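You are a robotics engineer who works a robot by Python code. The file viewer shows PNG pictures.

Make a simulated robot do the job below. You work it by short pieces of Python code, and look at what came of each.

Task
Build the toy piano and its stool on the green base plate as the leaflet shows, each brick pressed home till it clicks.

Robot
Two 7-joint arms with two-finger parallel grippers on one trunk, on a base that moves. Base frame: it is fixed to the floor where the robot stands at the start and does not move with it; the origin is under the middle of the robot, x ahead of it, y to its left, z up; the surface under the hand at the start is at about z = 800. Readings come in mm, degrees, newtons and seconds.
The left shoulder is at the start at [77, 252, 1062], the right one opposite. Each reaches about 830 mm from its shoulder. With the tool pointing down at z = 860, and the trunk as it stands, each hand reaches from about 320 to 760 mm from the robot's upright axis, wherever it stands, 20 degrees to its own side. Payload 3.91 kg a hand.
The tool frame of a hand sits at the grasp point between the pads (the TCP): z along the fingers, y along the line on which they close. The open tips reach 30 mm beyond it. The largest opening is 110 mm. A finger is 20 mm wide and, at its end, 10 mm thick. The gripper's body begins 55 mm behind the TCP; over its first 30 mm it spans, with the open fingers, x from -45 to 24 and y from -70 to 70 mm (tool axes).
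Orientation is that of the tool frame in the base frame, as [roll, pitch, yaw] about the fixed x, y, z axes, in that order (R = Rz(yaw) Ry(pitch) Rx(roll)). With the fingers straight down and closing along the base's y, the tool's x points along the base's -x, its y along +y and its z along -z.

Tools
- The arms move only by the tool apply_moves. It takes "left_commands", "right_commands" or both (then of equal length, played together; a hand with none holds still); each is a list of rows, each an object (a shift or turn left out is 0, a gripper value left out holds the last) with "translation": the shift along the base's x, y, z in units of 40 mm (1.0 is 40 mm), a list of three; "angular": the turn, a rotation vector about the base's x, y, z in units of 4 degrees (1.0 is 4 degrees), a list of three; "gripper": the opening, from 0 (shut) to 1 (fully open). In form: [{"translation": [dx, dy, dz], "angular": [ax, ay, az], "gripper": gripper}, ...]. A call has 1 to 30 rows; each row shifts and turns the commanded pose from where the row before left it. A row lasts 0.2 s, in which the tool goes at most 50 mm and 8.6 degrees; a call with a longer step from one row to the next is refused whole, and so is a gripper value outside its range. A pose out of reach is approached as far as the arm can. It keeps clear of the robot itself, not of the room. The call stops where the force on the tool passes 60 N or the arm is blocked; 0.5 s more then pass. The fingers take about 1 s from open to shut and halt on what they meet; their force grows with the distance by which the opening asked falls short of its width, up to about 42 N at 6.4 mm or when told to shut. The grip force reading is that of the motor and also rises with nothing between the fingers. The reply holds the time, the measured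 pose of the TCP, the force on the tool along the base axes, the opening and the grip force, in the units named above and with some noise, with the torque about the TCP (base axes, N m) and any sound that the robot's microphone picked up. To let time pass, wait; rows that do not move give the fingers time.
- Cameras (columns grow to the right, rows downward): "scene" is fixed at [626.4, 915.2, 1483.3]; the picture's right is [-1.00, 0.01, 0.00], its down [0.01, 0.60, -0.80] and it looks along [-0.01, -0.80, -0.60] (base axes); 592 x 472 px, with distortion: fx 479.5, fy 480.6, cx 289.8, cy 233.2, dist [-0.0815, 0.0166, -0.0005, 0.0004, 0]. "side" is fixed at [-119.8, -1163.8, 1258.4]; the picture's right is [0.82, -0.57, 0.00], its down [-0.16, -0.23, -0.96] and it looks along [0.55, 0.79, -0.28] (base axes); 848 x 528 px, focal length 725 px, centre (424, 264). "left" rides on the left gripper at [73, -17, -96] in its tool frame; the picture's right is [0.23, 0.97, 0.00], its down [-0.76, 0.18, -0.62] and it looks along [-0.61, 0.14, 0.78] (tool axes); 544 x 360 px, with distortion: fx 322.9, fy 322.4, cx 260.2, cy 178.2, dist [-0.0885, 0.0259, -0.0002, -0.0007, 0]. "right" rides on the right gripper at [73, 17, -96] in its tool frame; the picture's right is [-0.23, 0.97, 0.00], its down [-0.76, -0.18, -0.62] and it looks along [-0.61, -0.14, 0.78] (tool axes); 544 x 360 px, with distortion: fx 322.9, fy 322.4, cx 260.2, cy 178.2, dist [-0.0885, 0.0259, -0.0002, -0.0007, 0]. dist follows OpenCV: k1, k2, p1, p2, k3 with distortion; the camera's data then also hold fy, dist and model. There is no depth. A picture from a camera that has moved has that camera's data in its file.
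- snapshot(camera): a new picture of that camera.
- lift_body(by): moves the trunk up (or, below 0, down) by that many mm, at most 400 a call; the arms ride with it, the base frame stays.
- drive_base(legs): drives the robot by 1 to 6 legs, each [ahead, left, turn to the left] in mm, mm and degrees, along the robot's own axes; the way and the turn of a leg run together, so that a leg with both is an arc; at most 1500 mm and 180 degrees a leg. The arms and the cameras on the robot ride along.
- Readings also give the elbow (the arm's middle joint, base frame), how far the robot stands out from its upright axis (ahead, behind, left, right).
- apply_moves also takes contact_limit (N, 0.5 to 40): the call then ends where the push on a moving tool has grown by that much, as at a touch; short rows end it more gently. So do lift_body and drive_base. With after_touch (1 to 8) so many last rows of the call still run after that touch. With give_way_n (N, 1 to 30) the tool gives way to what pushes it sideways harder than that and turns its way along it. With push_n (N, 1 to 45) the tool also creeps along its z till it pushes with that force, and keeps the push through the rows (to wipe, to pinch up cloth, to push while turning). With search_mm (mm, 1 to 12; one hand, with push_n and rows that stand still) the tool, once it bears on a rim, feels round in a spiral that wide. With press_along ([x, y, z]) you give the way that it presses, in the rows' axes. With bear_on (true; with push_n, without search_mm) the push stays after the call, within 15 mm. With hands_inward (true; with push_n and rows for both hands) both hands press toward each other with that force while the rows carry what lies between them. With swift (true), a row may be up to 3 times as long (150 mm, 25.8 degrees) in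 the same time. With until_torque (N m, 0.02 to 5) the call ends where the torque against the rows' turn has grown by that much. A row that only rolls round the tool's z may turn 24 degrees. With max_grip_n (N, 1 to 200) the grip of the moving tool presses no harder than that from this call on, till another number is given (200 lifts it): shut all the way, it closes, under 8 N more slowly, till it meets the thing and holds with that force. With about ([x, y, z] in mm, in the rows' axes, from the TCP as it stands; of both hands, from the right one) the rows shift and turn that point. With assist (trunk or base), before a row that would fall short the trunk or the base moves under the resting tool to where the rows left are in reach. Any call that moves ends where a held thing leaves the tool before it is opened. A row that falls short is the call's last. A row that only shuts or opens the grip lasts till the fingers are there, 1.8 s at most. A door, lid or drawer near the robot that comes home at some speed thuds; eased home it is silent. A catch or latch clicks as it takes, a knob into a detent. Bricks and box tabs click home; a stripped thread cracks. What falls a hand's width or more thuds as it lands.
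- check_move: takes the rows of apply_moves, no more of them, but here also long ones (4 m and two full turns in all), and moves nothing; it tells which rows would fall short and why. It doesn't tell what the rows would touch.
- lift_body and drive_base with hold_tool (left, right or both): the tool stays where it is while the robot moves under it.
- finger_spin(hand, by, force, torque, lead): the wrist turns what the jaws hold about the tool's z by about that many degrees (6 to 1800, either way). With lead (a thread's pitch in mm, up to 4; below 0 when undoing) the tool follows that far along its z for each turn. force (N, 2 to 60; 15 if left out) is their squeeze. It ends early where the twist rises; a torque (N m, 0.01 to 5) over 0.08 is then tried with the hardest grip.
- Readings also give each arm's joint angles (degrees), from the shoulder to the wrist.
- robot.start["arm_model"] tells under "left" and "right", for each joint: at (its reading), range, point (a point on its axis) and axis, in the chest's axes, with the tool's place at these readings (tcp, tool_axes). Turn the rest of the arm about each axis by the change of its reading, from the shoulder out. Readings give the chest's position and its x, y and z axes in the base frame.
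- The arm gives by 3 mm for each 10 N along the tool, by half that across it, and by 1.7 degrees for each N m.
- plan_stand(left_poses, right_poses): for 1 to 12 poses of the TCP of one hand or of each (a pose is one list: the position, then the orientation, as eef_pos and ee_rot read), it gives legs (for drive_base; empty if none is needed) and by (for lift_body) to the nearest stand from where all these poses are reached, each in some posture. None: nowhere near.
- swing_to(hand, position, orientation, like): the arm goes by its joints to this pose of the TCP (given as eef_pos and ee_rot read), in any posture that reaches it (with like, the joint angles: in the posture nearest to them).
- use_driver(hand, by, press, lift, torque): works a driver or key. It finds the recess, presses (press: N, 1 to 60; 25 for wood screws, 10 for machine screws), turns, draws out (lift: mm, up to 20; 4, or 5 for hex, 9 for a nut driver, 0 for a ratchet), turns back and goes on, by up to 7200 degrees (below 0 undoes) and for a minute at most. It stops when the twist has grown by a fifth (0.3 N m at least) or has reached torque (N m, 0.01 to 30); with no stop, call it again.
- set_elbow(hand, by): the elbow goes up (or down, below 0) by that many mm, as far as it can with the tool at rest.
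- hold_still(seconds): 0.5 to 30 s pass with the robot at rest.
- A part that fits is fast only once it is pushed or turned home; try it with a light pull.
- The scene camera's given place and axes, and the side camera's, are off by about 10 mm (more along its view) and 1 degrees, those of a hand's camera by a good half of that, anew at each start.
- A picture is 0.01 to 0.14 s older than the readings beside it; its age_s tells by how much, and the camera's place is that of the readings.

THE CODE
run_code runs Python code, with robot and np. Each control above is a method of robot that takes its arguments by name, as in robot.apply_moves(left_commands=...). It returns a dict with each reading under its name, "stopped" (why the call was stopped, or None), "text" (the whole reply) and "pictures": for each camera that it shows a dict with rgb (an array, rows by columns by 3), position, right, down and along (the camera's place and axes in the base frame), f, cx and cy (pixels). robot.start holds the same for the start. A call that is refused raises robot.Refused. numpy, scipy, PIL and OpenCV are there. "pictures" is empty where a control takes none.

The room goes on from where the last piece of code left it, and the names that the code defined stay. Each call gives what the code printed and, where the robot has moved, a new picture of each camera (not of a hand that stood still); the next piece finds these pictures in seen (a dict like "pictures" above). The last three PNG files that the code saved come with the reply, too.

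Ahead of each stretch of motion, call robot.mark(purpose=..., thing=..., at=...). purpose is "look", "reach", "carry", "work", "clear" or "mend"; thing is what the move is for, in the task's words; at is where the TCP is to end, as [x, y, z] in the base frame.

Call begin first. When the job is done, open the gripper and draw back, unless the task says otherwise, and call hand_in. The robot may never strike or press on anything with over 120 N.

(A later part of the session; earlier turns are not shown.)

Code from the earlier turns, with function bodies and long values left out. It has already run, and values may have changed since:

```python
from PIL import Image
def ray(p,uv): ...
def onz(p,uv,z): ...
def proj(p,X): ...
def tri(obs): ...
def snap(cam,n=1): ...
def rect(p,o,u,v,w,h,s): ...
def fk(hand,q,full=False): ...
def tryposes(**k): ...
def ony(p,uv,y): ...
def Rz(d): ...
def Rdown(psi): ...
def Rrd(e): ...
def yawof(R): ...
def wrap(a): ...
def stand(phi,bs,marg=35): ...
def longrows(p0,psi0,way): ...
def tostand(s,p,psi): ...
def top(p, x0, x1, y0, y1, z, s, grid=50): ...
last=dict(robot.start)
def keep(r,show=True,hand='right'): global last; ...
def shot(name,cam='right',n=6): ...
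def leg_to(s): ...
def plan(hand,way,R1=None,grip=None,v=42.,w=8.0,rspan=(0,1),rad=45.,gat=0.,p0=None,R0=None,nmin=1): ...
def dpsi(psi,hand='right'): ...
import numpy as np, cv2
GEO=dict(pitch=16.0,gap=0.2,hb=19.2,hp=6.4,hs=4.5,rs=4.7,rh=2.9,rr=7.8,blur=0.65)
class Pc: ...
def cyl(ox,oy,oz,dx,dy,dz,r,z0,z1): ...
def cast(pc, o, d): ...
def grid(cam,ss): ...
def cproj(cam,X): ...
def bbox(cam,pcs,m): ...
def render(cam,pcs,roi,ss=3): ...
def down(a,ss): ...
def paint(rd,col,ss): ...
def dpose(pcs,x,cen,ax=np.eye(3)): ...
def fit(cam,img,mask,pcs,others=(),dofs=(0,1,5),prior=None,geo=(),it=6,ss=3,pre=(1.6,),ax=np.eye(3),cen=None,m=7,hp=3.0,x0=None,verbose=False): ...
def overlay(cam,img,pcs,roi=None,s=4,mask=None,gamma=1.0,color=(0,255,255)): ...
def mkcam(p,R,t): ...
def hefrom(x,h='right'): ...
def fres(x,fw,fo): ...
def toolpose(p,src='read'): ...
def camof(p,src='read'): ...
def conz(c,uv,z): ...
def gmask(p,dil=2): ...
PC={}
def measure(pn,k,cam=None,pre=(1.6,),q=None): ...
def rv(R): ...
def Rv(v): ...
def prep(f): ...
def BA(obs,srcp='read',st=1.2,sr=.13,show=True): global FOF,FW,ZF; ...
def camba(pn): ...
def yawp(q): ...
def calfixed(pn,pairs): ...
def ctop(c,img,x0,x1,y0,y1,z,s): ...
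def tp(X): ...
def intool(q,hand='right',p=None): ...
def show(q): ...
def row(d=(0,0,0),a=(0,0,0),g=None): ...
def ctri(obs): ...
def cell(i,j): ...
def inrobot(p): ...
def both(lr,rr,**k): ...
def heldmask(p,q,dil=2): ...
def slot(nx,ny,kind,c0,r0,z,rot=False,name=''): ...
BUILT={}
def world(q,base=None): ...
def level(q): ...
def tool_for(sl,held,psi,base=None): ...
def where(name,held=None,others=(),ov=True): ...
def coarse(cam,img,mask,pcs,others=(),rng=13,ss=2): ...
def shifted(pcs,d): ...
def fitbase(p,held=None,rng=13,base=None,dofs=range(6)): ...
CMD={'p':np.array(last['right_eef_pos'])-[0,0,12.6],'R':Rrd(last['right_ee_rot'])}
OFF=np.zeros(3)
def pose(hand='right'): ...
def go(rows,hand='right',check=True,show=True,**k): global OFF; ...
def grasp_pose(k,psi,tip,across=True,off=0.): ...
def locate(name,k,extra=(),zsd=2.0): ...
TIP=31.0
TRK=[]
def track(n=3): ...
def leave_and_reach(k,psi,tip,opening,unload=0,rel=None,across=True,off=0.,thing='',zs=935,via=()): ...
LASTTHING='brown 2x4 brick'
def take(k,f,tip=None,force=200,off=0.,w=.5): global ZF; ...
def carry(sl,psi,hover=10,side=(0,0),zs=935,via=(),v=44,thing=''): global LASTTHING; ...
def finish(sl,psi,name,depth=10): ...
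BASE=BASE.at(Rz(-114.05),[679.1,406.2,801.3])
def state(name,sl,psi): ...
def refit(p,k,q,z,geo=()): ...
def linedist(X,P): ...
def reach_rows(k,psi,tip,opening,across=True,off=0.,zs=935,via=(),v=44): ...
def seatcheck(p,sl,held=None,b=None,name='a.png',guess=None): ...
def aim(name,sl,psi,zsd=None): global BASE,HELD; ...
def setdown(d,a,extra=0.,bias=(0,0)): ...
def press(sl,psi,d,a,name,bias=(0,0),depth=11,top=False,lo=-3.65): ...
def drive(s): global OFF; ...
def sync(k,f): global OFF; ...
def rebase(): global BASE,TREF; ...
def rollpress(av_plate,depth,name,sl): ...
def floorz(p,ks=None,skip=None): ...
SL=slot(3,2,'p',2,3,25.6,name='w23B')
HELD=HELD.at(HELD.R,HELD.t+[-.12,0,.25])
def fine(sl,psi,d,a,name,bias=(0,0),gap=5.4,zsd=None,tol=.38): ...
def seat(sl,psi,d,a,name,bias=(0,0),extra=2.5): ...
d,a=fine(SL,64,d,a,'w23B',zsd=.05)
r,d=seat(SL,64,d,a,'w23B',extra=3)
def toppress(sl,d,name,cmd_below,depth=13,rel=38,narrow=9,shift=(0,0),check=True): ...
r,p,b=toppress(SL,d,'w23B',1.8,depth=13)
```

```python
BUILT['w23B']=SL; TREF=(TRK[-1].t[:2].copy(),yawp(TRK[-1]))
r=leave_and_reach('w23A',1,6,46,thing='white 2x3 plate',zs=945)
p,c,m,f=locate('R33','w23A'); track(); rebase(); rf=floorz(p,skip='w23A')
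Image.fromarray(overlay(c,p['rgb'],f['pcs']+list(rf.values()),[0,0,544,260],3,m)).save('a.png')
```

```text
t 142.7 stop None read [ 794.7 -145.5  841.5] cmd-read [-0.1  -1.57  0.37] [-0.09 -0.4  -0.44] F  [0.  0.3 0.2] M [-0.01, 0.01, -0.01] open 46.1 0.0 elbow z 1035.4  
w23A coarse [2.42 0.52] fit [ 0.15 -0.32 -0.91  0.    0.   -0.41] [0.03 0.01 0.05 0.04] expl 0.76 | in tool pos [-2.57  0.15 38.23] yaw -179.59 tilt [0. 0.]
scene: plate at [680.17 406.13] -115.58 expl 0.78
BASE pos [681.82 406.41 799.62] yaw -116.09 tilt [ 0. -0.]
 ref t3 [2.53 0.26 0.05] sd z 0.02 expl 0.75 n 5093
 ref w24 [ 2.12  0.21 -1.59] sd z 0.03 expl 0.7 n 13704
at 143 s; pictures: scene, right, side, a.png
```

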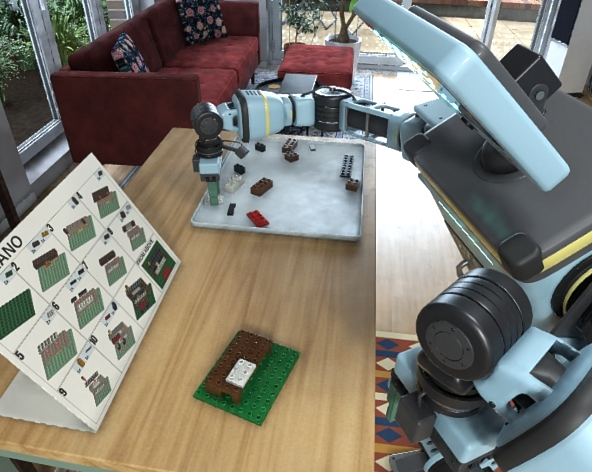

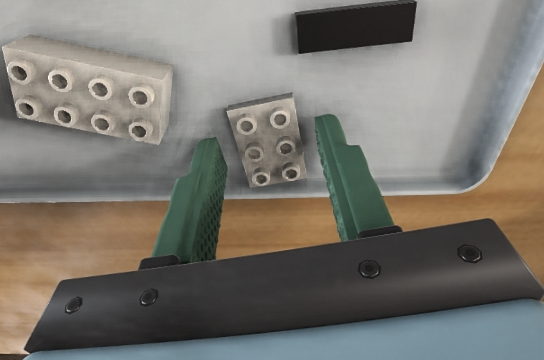

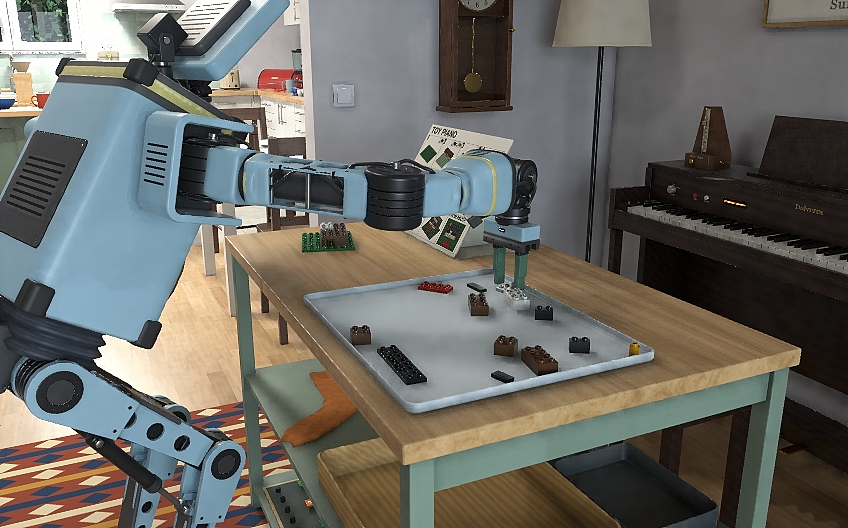

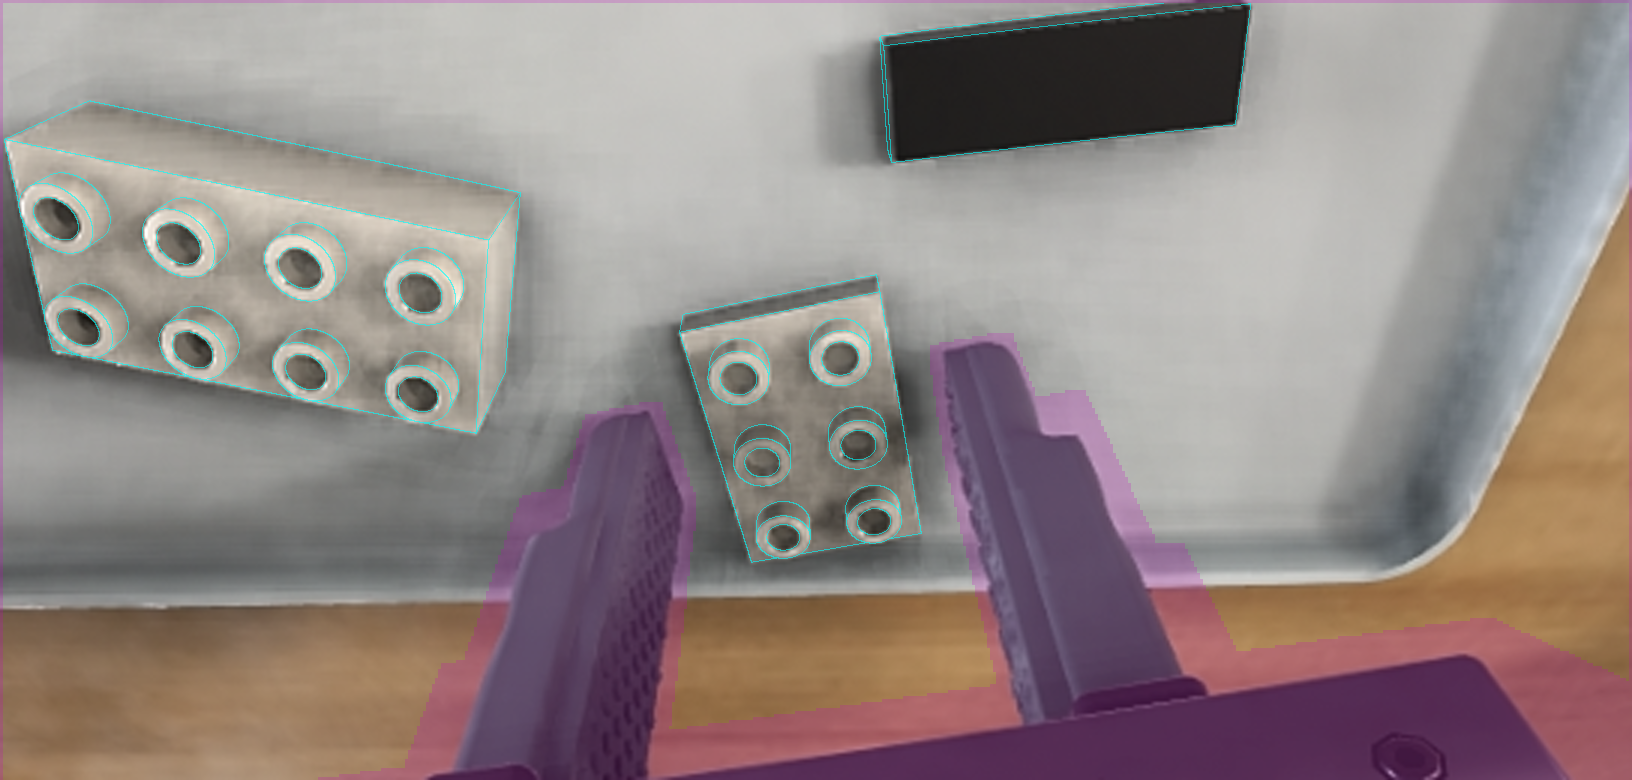

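```python
def aim(name,sl,psi,zsd=None):
    global BASE,HELD
    p=shot(name); b,f,c,m=fitbase(p,HELD); BASE=level(b); T,R=pose()
    big=HELD.kind!='t' and HELD.nx*HELD.ny>=4
    if zsd is None: zsd=1.0 if big else 0
    dofs=(0,1)+((2,) if zsd else ())+((5,) if HELD.kind!='r' else ())
    g=fit(c,p['rgb'],gmask(p,1),[HELD.moved(R,T)],f['pcs'],dofs=dofs,pre=(),prior=[1,1,zsd or 1,1,1,1],ax=R)
    print('held now',g['x'],g['sd'],round(g['expl'],2))
    if g['expl']>.3 and np.abs(g['x']).max()<1.6:
        w=.85 if big else .5; x=g['x']*w; HELD=dpose([HELD],x,HELD.t+HELD.R[:,2]*HELD.h)[0]
    Tt,Rt=tool_for(sl,HELD,psi if HELD.kind!='r' else yawof(R),b); d=Tt-p['T']; a=rv(Rt@p['R'].T); print('to seat',d,'plate axes',b.R.T@d,a)
    Image.fromarray(overlay(c,p['rgb'],[HELD.moved(R,T)]+f['pcs'],[60,0,480,250],3,gmask(p,1),gamma=.8)).save('a.png')
    return d,a
def soft(e):
    n=np.linalg.norm(e); return e*(max(n-.35,.6*n)/max(n,1e-6))   # small steps overshoot by about 0.4 mm
def fine(sl,psi,d,a,name,bias=(0,0),gap=5.5,zsd=None,tol=.75):
    robot.mark(purpose='work',thing=LASTTHING,at=[float(x) for x in CMD['p']+d])
    for i in range(3):
        e=np.array(d,float); e[:2]+=(BASE.R@np.r_[bias,0])[:2]; lat=np.linalg.norm(e[:2]); dz=min(e[2]+gap,0)
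        if i>0 and lat<tol and abs(a[2])<.6: break
        e[:2]=soft(e[:2])
        rows=[row([e[0],e[1],dz*.4],[0,0,a[2]*.8]),row([0,0,dz*.6])] if lat<2.5 else [row([e[0]*.6,e[1]*.6,dz*.3],[0,0,a[2]*.8]),row([e[0]*.4,e[1]*.4,dz*.4]),row([0,0,dz*.3])]
        go(rows,check=False); d,a=aim(name+'_f%d'%i,sl,psi,zsd=zsd)
    return d,a
def seat(sl,psi,d,a,name,bias=(0,0),extra=2.5):
    e=np.array(d,float); e[:2]+=(BASE.R@np.r_[bias,0])[:2]; e[:2]=soft(e[:2]); rest=-e[2]-1.2+extra-.3
    rows=[row([e[0],e[1],-.3],[0,0,a[2]*.6])]; first=min(rest,3.); rows+=[row([0,0,-first/3])]*3
    if rest>first: k=int(np.ceil((rest-first)/2.2)); rows+=[row([0,0,-(rest-first)/k])]*k
    r=go(rows,check=False); d=state(name+'_s',sl,psi); return r,d
zf=PC['w23A'].t[2]-1.1
f=refit(p,'w23A',f['pcs'][0],zf); ft=refit(p,'t3',rf['t3'],zf,geo=('gap',)); print(GEO['gap']); GEO['gap']=.75
HELD=take('w23A',f,tip=2.3,force=25,w=.3)
PC['t3']=ft['pcs'][0]; PC['w24']=refit(p,'w24',rf['w24'],zf)['pcs'][0] if False else rf['w24'].at(rf['w24'].R,np.r_[rf['w24'].t[:2],zf])
SL=slot(3,2,'p',5,3,25.6,name='w23A')
r=carry(SL,64,hover=9,side=(3.5,0),thing='white 2x3 plate',zs=945)
d,a=aim('R34',SL,64,zsd=0)
d,a=fine(SL,64,d,a,'w23A',bias=(.2,0),zsd=0)
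```

```text
refit w23A pos [-2.68  0.13 38.41] yaw -179.59 tilt [0. 0.] 0.76
refit t3 pos [44.91 45.42 38.41] yaw 95.57 tilt [0. 0.] 0.83
0.7230996108702406
t 143.7 stop None read [ 797.9 -146.8  837.1] cmd-read [-0.62 -0.09 -0.34] [-0.09 -0.5  -0.54] F  [-0.3 -0.7 -0.2] M [-0.02, 0.01, -0.04] open 30.8 23.8 elbow z 1032.7  
held pos [ 0.68  0.13 33.3 ] yaw 179.92 tilt [0. 0.] 0.73 z free [ 0.13  0.01 -0.23] 0.06
t 147.7 stop None read [671.1 383.  872.9] cmd-read [-0.95 -0.73  1.02] [0.18 0.14 0.03] F  [0.1 0.2 0.1] M [0.01, 0.01, -0.01] open 30.8 23.3 elbow z 1033.8  
base coarse [0.36 0.46] fit [-0.06 -0.25  0.04  0.03  0.09  0.32] expl 0.66 pos [682.11 406.63 799.66] yaw -115.77 tilt [ 0.09 -0.02]
held now [-0.1  -0.08  0.    0.    0.    0.07] [0.01 0.01 0.04] 0.78
to seat [ 1.95  3.23 -8.95] plate axes [-3.76  0.36 -8.95] [0.03 0.09 0.39]
t 148.4 stop None read [672.8 384.7 869.5] cmd-read [-0.98  0.32  0.97] [ 0.22  0.   -0.16] F  [-0.1 -0.4  0.2] M [-0.01, 0.01, 0.01] open 30.8 23.0 elbow z 1035.8  
base coarse [-0.07  0.8 ] fit [ 0.06  0.1  -0.78 -0.02  0.03 -0.2 ] expl 0.65 pos [682.11 407.52 798.88] yaw -115.97 tilt [0.03 0.02]
held now [-0.02 -0.01  0.    0.    0.    0.03] [0.01 0.01 0.04] 0.77
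to seat [ 0.12  1.44 -6.27] plate axes [-1.35 -0.52 -6.27] [-0.02  0.03 -0.09]
t 148.9 stop None read [672.6 386.8 869. ] cmd-read [-0.76 -0.87  0.69] [ 0.22  0.   -0.24] F  [-0.4 -0.8 -0.2] M [0.0, -0.01, 0.05] open 30.8 23.4 elbow z 1034.8  
base coarse [0. 0.] fit [ 0.08 -0.39  0.28 -0.06  0.09 -0.11] expl 0.65 pos [682.18 407.12 799.16] yaw -116.08 tilt [0.09 0.06]
held now [-0.01 -0.01  0.    0.    0.    0.  ] [0.01 0.01 0.04] 0.76
to seat [ 0.18  0.2  -5.19] plate axes [-0.26  0.08 -5.19] [-0.06  0.09 -0.13]
at 149 s; pictures: scene, right, side, a.png
```

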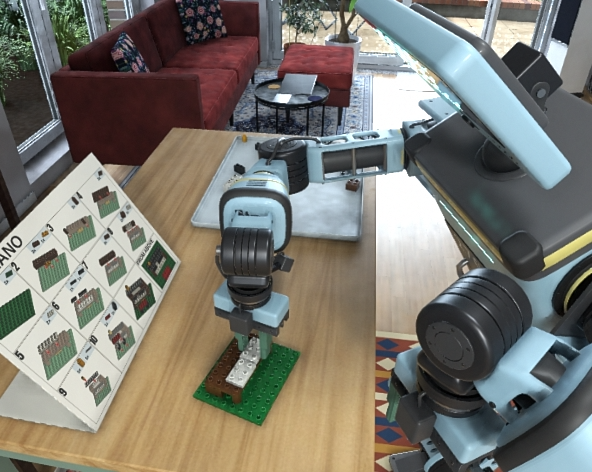

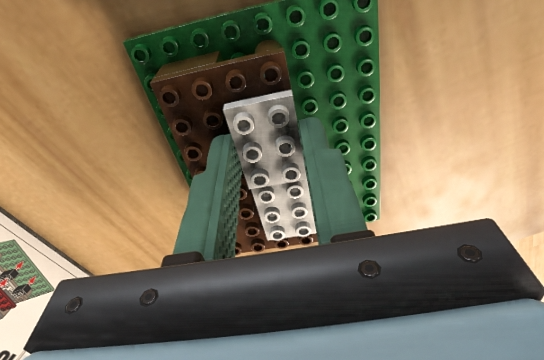

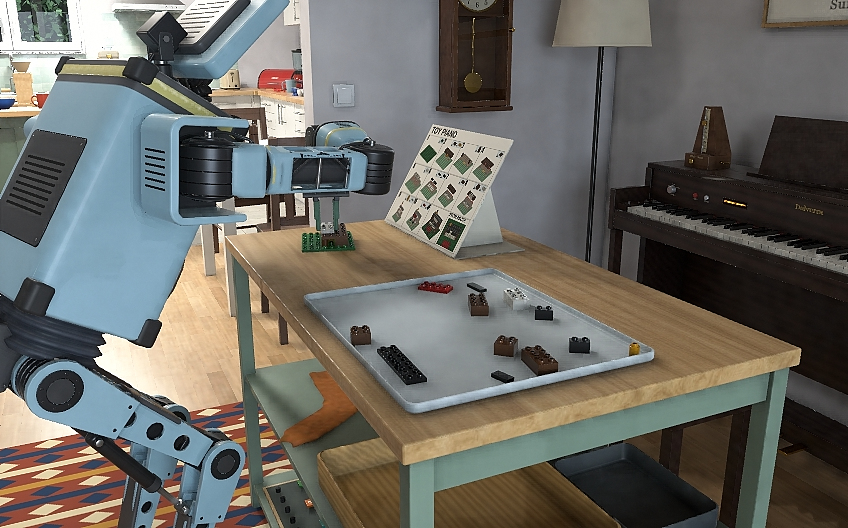

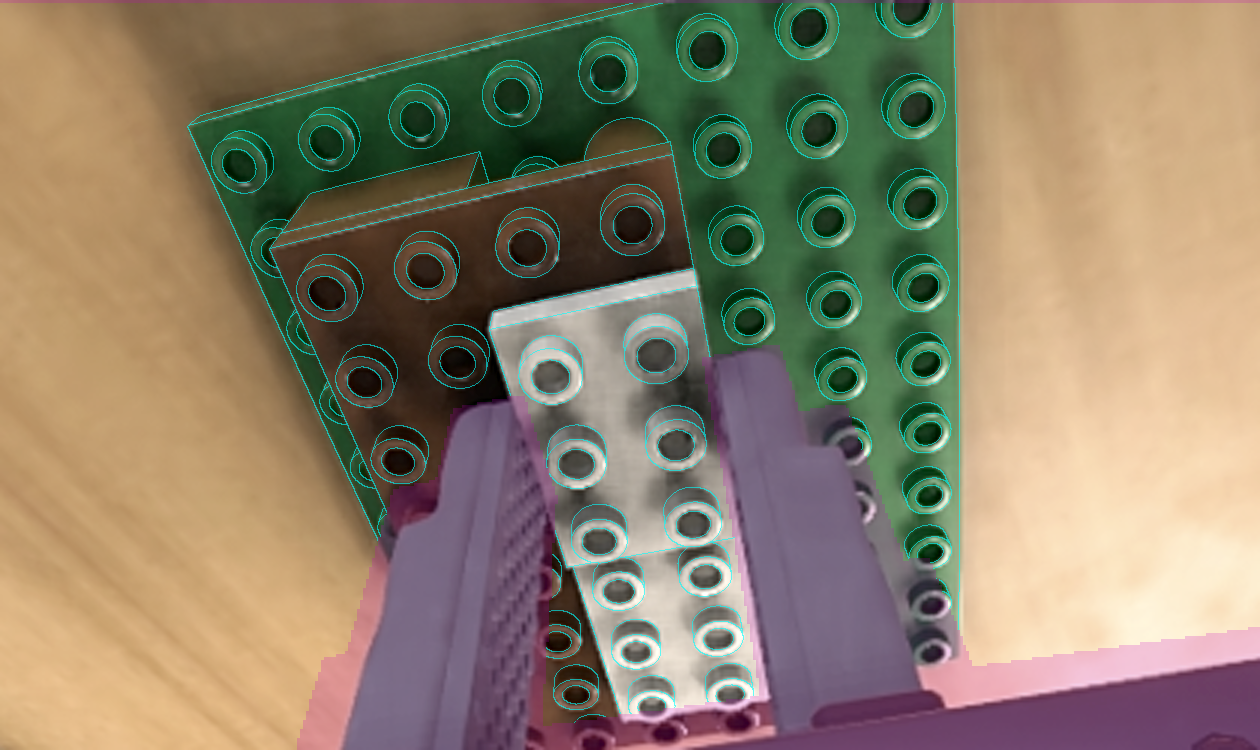

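```python
r,d=seat(SL,64,d,a,'w23A',bias=(.1,0),extra=2.5)
if d[2]>-3.6 and np.linalg.norm(d[:2])<.6:
    r,p,b=toppress(SL,d,'w23A',1.3,depth=13); g=seatcheck(p,SL,b=b)
```

```text
t 150.4 stop None read [671.7 386.4 867.4] cmd-read [ 0.22 -0.41 -4.2 ] [ 0.18  0.14 -0.31] F  [-0.5 -1.2 10.2] M [-0.08, 0.02, -0.07] open 30.8 23.6 elbow z 1031.9  
base coarse [0.35 0.45] fit [-0.39 -0.37  0.37  0.    0.16  0.04] expl 0.64 pos [682.13 407.22 799.54] yaw -116.04 tilt [ 0.16 -0.  ]
to seat [ 0.15  0.15 -3.23] plate axes [-0.2   0.07 -3.23] [ 0.    0.16 -0.01] | slip [ 0.08  0.   -0.21  0.62 -0.39  0.07] 0.71
t 154.0 stop None read [672.3 386.3 872.2] cmd-read [ -0.38  -0.31 -12.4 ] [-0.05  0.13 -0.31] F [-3.11, -3.69, 24.64] [-2.8 -3.3 25.6] M [-0.1, 0.07, -0.04] open 7.9 0.1 elbow z 1030.0 HEARD click
scene: plate at [679.65 406.47] -115.68 expl 0.8
base coarse [0.36 0.47] fit [-0.53 -0.14  0.31 -0.17  0.02  0.28] expl 0.58 pos [682.01 407.43 799.47] yaw -115.80 tilt [0.02 0.17]
tips above the seated top -0.24882941744590426
piece-slot (plate axes) [ 0.66 -0.11  1.96  0.53  1.89  0.02] sd [0.05 0.03 0.11 0.25 0.23 0.11] expl 0.61 corner heights [2.59 2.88 1.04 1.33]
 height only [ 0.33 -0.49  0.94] 0.57
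at 154 s; pictures: scene, right, side, a.png
```

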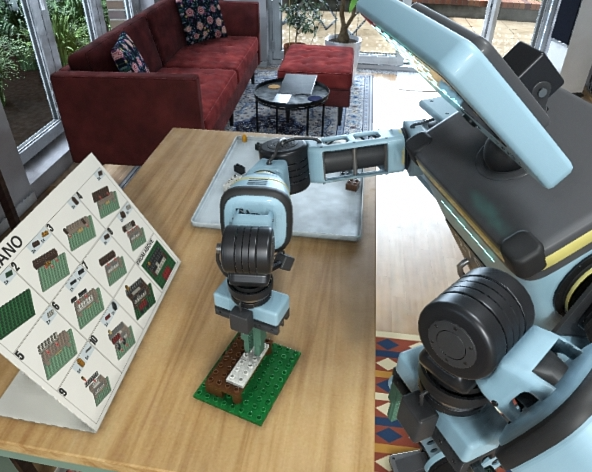

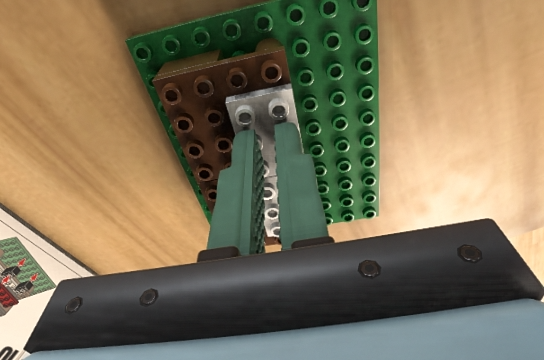

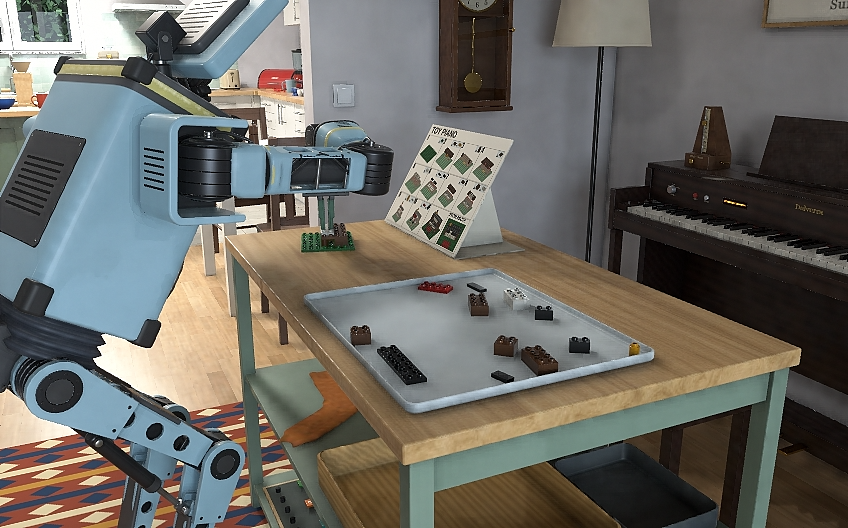

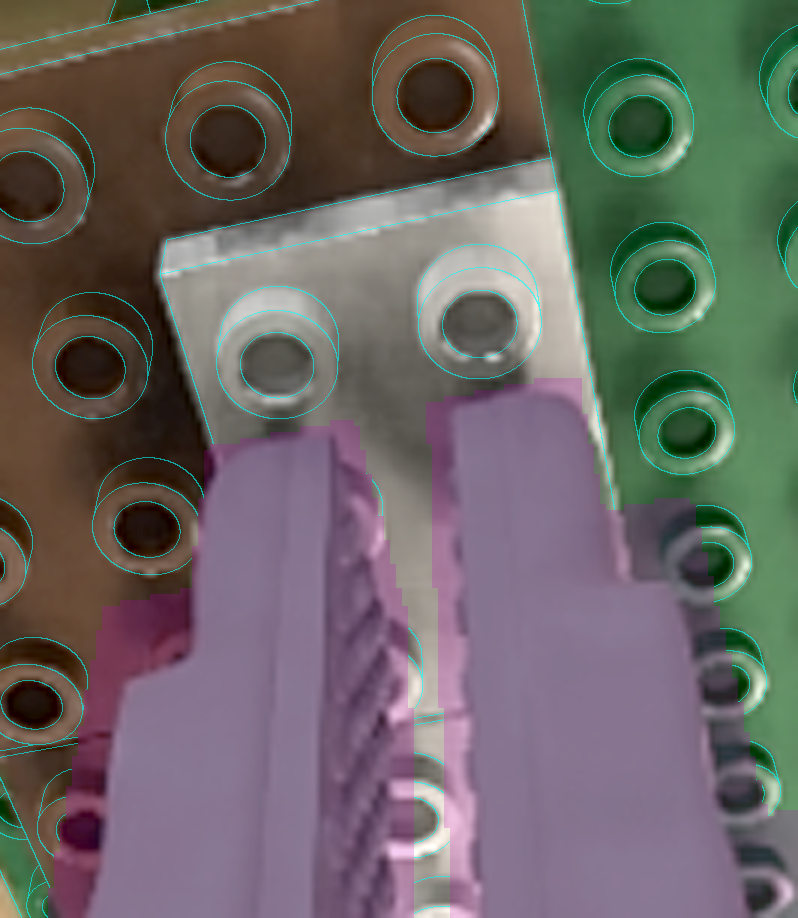

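```python
BUILT['w23A']=SL; TREF=(TRK[-1].t[:2].copy(),yawp(TRK[-1])); BASE=BASE.at(Rz(-115.9),[682.0,407.2,799.4])
ZF=zf+.3
r=leave_and_reach('t3',86,6,30,thing='black 1x3 tile',zs=945)
p,c,m,f=locate('R35','t3'); track(); rebase(); rf=floorz(p,skip='t3')
Image.fromarray(overlay(c,p['rgb'],f['pcs']+list(rf.values()),[0,0,544,260],3,m)).save('a.png'); print({k:v.t[2] for k,v in rf.items()},f['pcs'][0].t[2],ZF)
```

```text
t 158.0 stop None read [ 749.4 -101.4  841.3] cmd-read [-0.55 -1.09 -0.54] [ 0.21  0.08 -0.31] F  [ 0.3 -0.5 -0.6] M [0.02, -0.04, -0.02] open 30.0 0.1 elbow z 1039.3  
t3 coarse [-1.55 -0.1 ] fit [-0.24 -1.05  1.4   0.    0.    0.15] [0.02 0.05 0.07 0.03] expl 0.78 | in tool pos [ 1.29  1.69 35.9 ] yaw 179.85 tilt [-0.  0.]
scene: plate at [679.71 406.57] -115.63 expl 0.82
BASE pos [682.07 407.3  799.4 ] yaw -115.85 tilt [ 0. -0.]
 ref red [ 0.88  1.07 -0.83] sd z 0.05 expl 0.68 n 5696
{'red': np.float64(803.400876174378)} 804.8578232253228 803.7610311364384
at 158 s; pictures: scene, right, side, a.png
```

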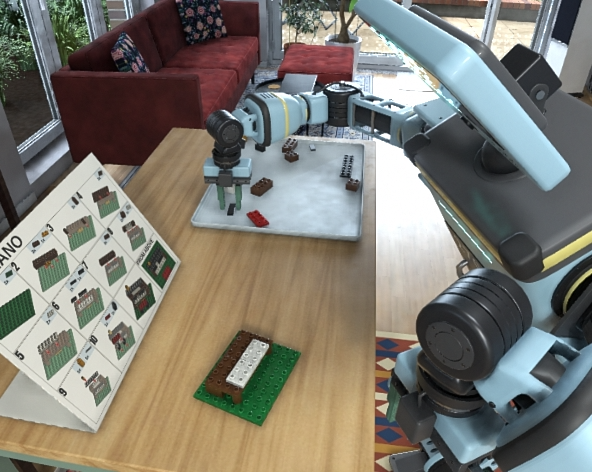

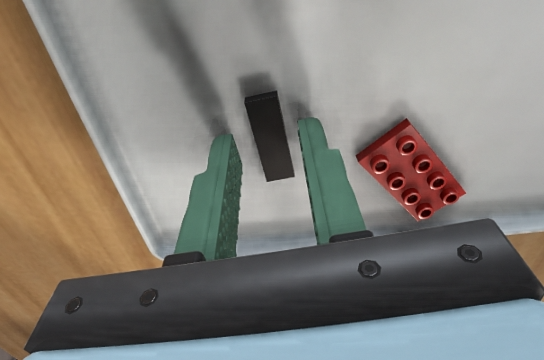

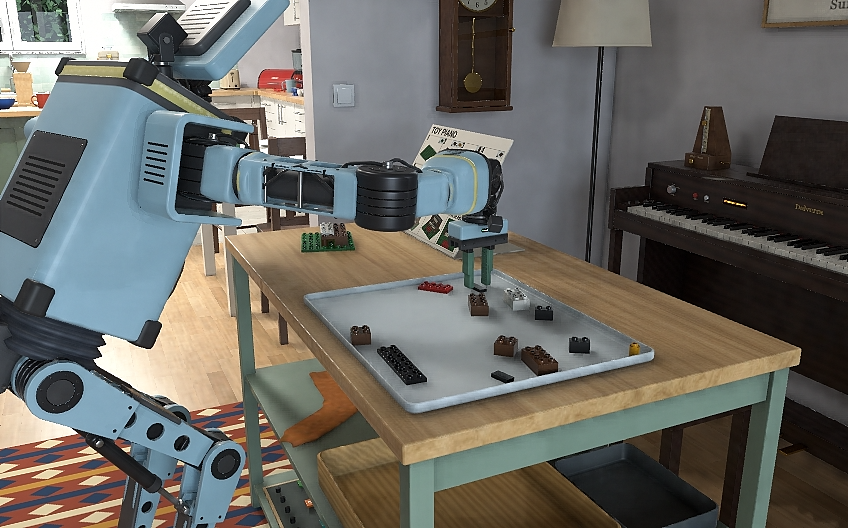

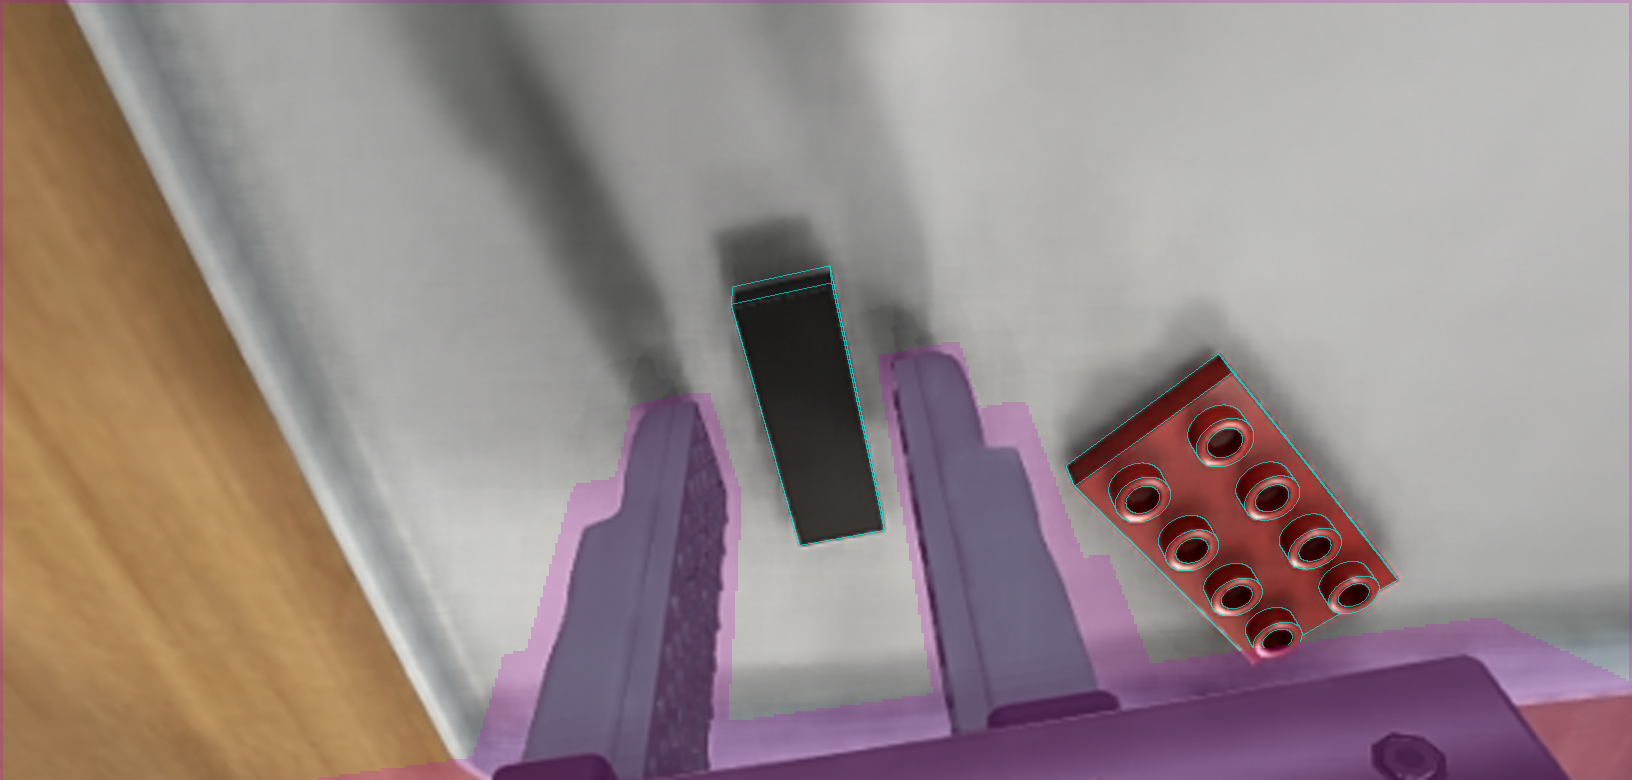

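```python
zf=803.55
f1=refit(p,'t3',f['pcs'][0],zf,geo=('hp',)); print(GEO['hp']); GEO['hp']=6.4
f1=refit(p,'t3',f['pcs'][0],zf,geo=('gap',)); print(GEO['gap']); GEO['gap']=.75
f=refit(p,'t3',f['pcs'][0],zf)
PC['red']=rf['red']
HELD=take('t3',f,tip=2.0,force=25,w=0)
SL=slot(3,1,'t',5,3,32.0,name='t3')
r=carry(SL,64,hover=9,thing='black 1x3 tile',zs=950)
d,a=aim('R36',SL,64,zsd=0)
d,a=fine(SL,64,d,a,'t3',zsd=0)
```

```text
refit t3 pos [ 0.04  1.48 37.21] yaw 179.80 tilt [-0.  0.] 0.85
6.166234608051313
refit t3 pos [ 0.11  1.5  37.21] yaw 179.80 tilt [-0.  0.] 0.84
0.7850918454028898
refit t3 pos [ 0.11  1.51 37.21] yaw 179.81 tilt [-0.  0.] 0.84
t 159.5 stop None read [ 749.4 -102.3  836.4] cmd-read [-2.06 -0.18  0.15] [ 0.08 -0.31 -0.22] F  [ 0.2  0.2 -0.9] M [0.0, -0.03, 0.01] open 15.0 24.1 elbow z 1038.4  
held pos [-0.02  0.07 33.  ] yaw 179.75 tilt [-0.  0.] 0.56 z free [-0.14 -0.06  0.32] 0.12
t 163.2 stop None read [680.3 385.1 879.7] cmd-read [-1.45 -2.93  0.1 ] [ 0.18 -0.09 -0.1 ] F  [-1.   0.5  0.1] M [0.0, -0.01, -0.01] open 15.0 24.7 elbow z 1039.0  
base coarse [-0.72 -0.97] fit [ 0.24 -0.13 -0.32 -0.08 -0.07 -0.18] expl 0.6 pos [681.6  406.18 799.08] yaw -116.03 tilt [-0.07  0.08]
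held now [-0.05 -0.14  0.    0.    0.    0.43] [0.01 0.05 0.14] 0.81
to seat [-0.71 -1.   -9.29] plate axes [ 1.2  -0.21 -9.3 ] [-0.08 -0.07  0.03]
t 163.9 stop None read [679.1 382.5 875.5] cmd-read [-0.75 -1.05  0.51] [ 0.14 -0.18 -0.07] F  [ 0.3 -0.5  0.7] M [-0.02, -0.01, 0.02] open 15.0 24.7 elbow z 1033.9  
base coarse [0.26 1.32] fit [-0.24 -0.65  0.71 -0.03 -0.13  0.02] expl 0.6 pos [681.63 406.86 799.78] yaw -116.01 tilt [-0.13  0.03]
held now [-0.03 -0.25  0.    0.    0.    0.69] [0.01 0.05 0.14] 0.7
to seat [-0.36  0.38 -4.82] plate axes [-0.18 -0.5  -4.82] [-0.03 -0.13  0.37]
at 164 s; pictures: scene, right, side, a.png
```

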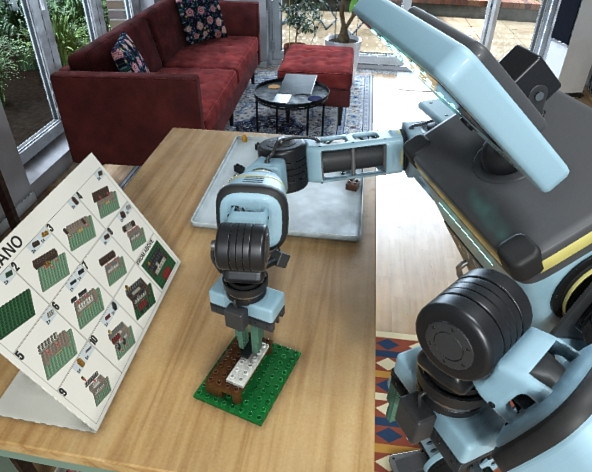

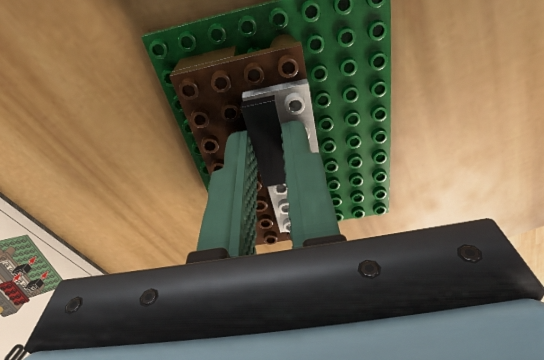

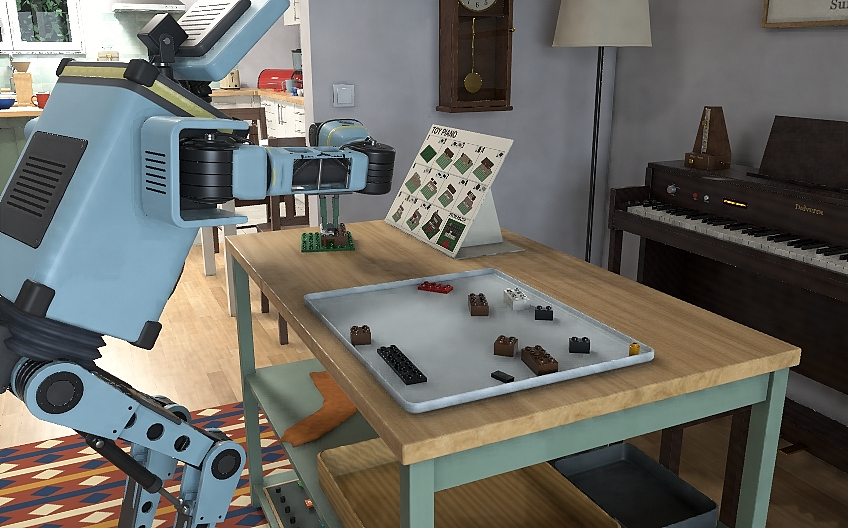

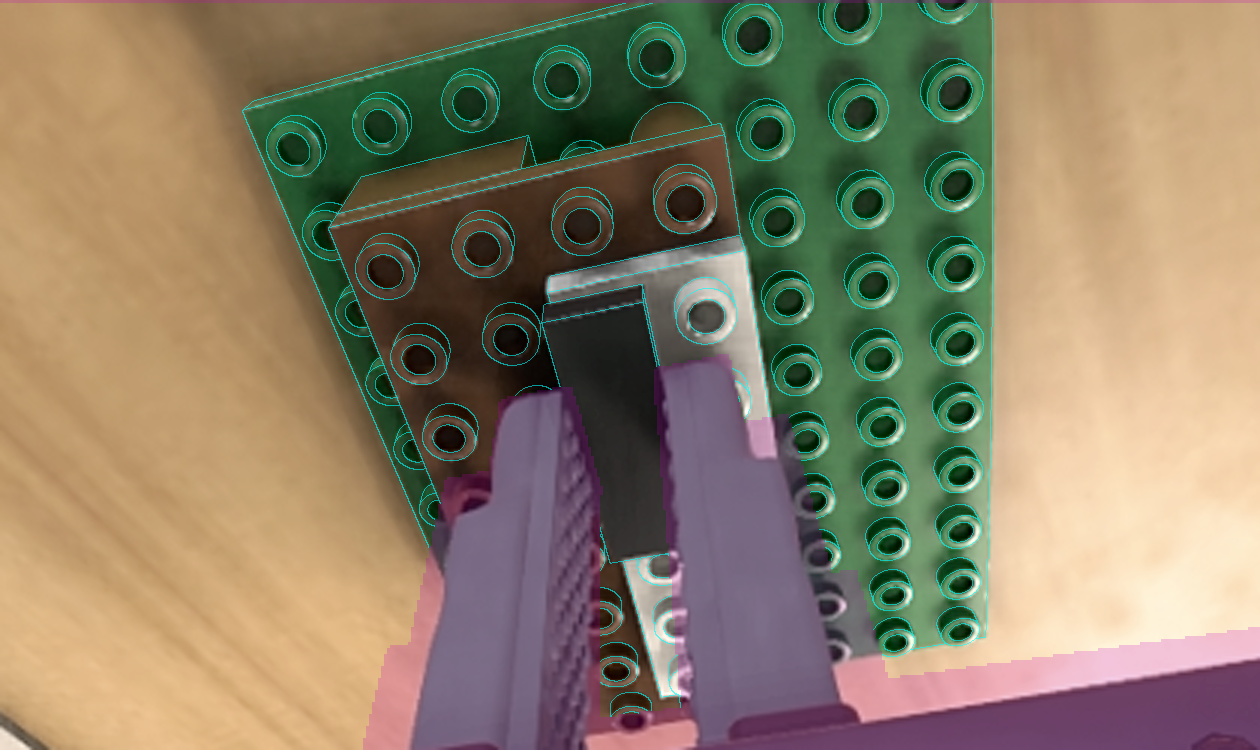

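```python
def square(h): return h.at(Rz(np.round(yawp(h)/90)*90)@np.diag([1.,-1,-1]),[h.t[0],0.07,h.t[2]])
print(show(HELD)); HELD=square(HELD); print(show(HELD))
Tt,Rt=tool_for(SL,HELD,64); d=Tt-CMD['p']; a=rv(Rt@CMD['R'].T); print(BASE.R.T@d,a)
r,d=seat(SL,64,d,a,'t3',extra=1.0)
```

```text
pos [-0.06 -0.13 33.  ] yaw -179.69 tilt [-0.  0.]
pos [-0.06  0.07 33.  ] yaw -180.00 tilt [0. 0.]
[-0.21 -0.15 -4.82] [ 0.   -0.    0.06]
t 165.1 stop None read [680.5 383.1 874.3] cmd-read [-2.18 -1.49 -2.92] [ 0.18 -0.09 -0.04] F  [-0.5 -1.8  6.3] M [-0.04, -0.02, -0.01] open 15.0 24.5 elbow z 1032.7  
base coarse [0. 0.] fit [-0.02  0.02  0.15 -0.03 -0.04  0.16] expl 0.61 pos [681.59 406.88 799.93] yaw -115.85 tilt [-0.04  0.03]
to seat [-0.01  0.15 -3.46] plate axes [-0.13 -0.08 -3.46] [-0.03 -0.04  0.18] | slip [-0.07  0.03  0.9  -0.43 -1.14  0.08] 0.16
at 165 s; pictures: scene, side
```

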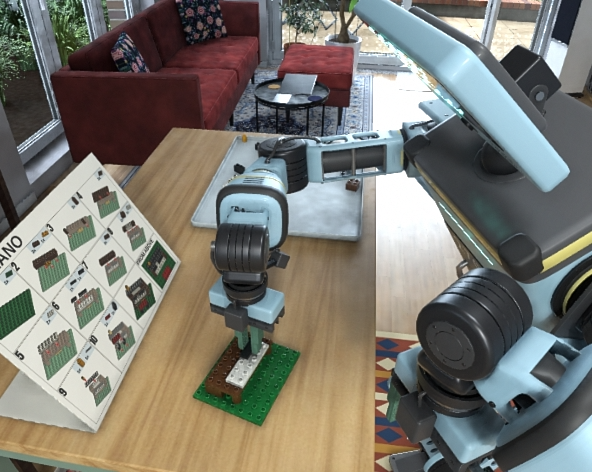

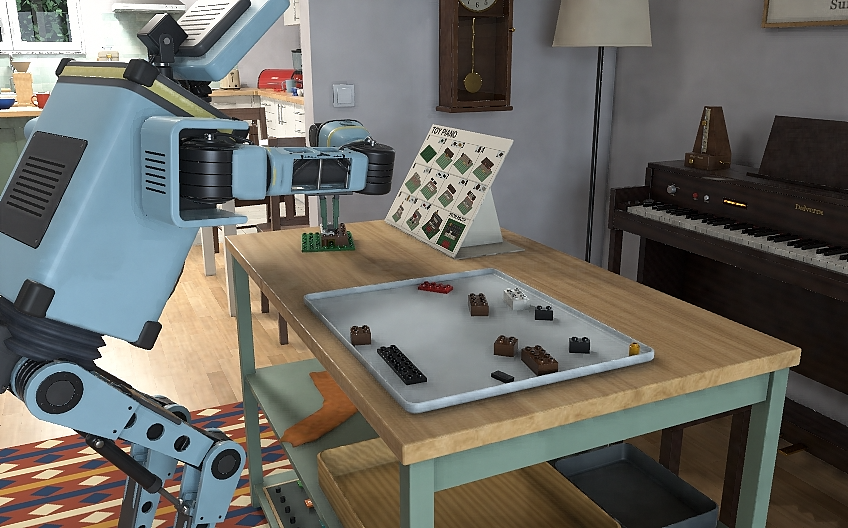

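```python
r,p,b=toppress(SL,d,'t3',-.2,depth=10,rel=22,narrow=2); g=seatcheck(p,SL,b=b)
```

```text
t 168.5 stop None read [680.3 383.1 874.8] cmd-read [-1.98 -1.49 -9.22] [-0.14  0.18 -0.04] F [-0.16, 0.06, 17.43] [-1.1 -0.7 16.5] M [-0.01, 0.02, -0.01] open 0.0 28.7 elbow z 1038.8 HEARD click
scene: plate at [680.44 406.58] -115.49 expl 0.8
base coarse [0. 0.] fit [ 0.08  0.06  0.03 -0.18 -0.06  0.25] expl 0.62 pos [681.7  406.9  799.82] yaw -115.76 tilt [-0.06  0.18]
tips above the seated top -0.38633230018126596
piece-slot (plate axes) [-0.06  0.23  0.06 -0.29 -3.   -0.36] sd [0.07 0.08 0.19 0.33 0.61 0.2 ] expl 0.77 corner heights [-1.14 -1.21  1.34  1.27]
 height only [ 0.18 -0.54 -3.  ] 0.77
at 169 s; pictures: scene, right, side, a.png
```

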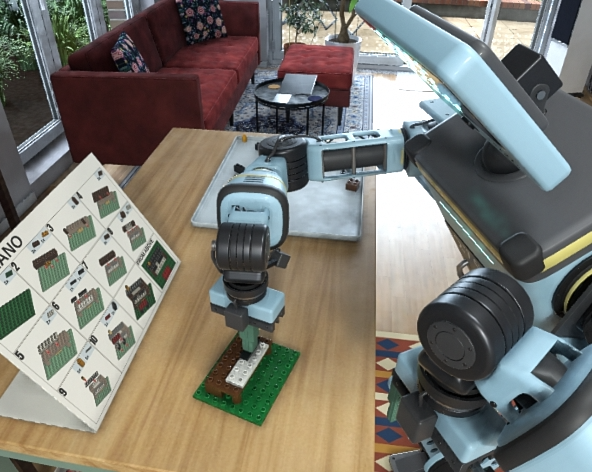

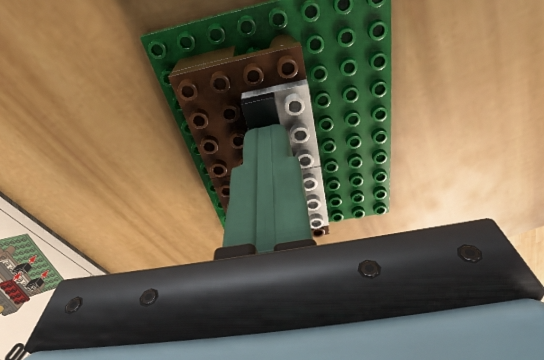

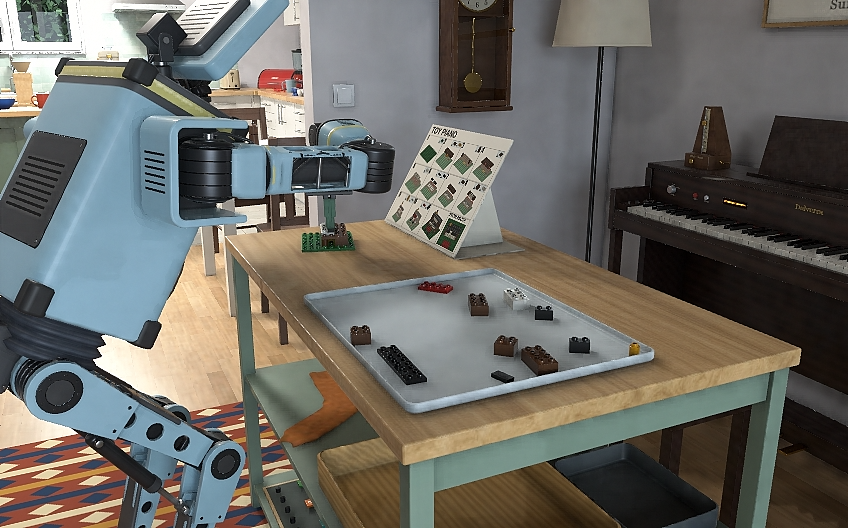

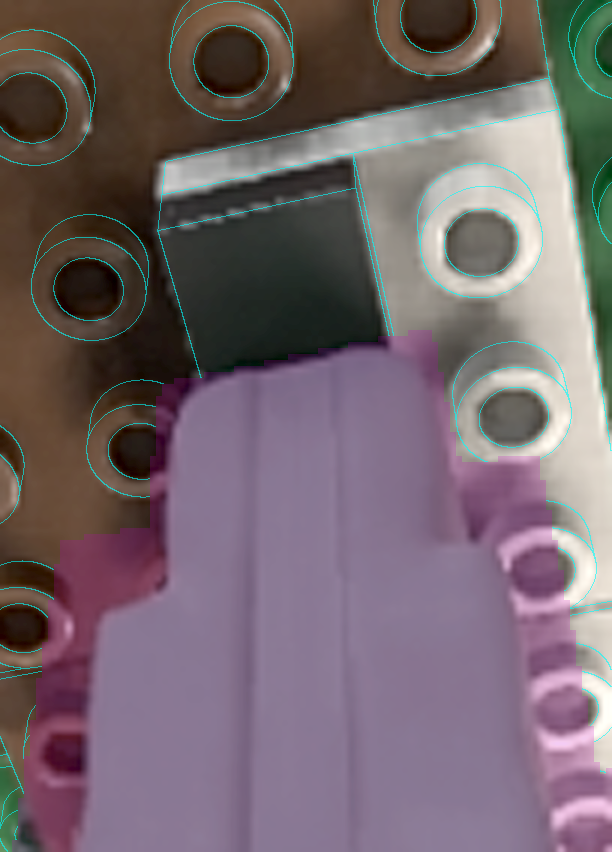

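```python
BUILT['t3']=SL; TREF=(TRK[-1].t[:2].copy(),yawp(TRK[-1])); BASE=BASE.at(Rz(-115.85),[681.7,406.9,799.6])
ZF=804.2
r=leave_and_reach('t2',96,6,30,thing='black 1x2 tile',zs=950)
p,c,m,f=locate('R37','t2'); track(); rebase(); rf=floorz(p,skip='t2')
Image.fromarray(overlay(c,p['rgb'],f['pcs']+list(rf.values()),[0,0,544,260],3,m)).save('a.png'); print({k:v.t[2] for k,v in rf.items()},f['pcs'][0].t[2],ZF)
```

```text
t 174.1 stop None read [ 518.5 -446.8  840.5] cmd-read [-0.88 -0.53  0.7 ] [ 0.32 -0.17 -0.12] F  [0.3 0.5 0.1] M [-0.01, -0.04, 0.01] open 29.7 0.1 elbow z 1070.0  
t2 coarse [-2.41  0.3 ] fit [-0.4  -3.2   4.28  0.    0.   -0.26] [0.02 0.09 0.14 0.1 ] expl 0.66 | in tool pos [ 2.6   3.09 32.69] yaw -179.74 tilt [-0.  0.]
scene: plate at [680.37 406.36] -115.5 expl 0.81
BASE pos [681.63 406.68 799.6 ] yaw -115.86 tilt [ 0. -0.]
 ref brD [-2.47  0.12  0.  ] sd z 0.03 expl 0.66 n 8984
{'brD': np.float64(804.2329323188717)} 808.5105007477532 804.2
at 174 s; pictures: scene, right, side, a.png
```

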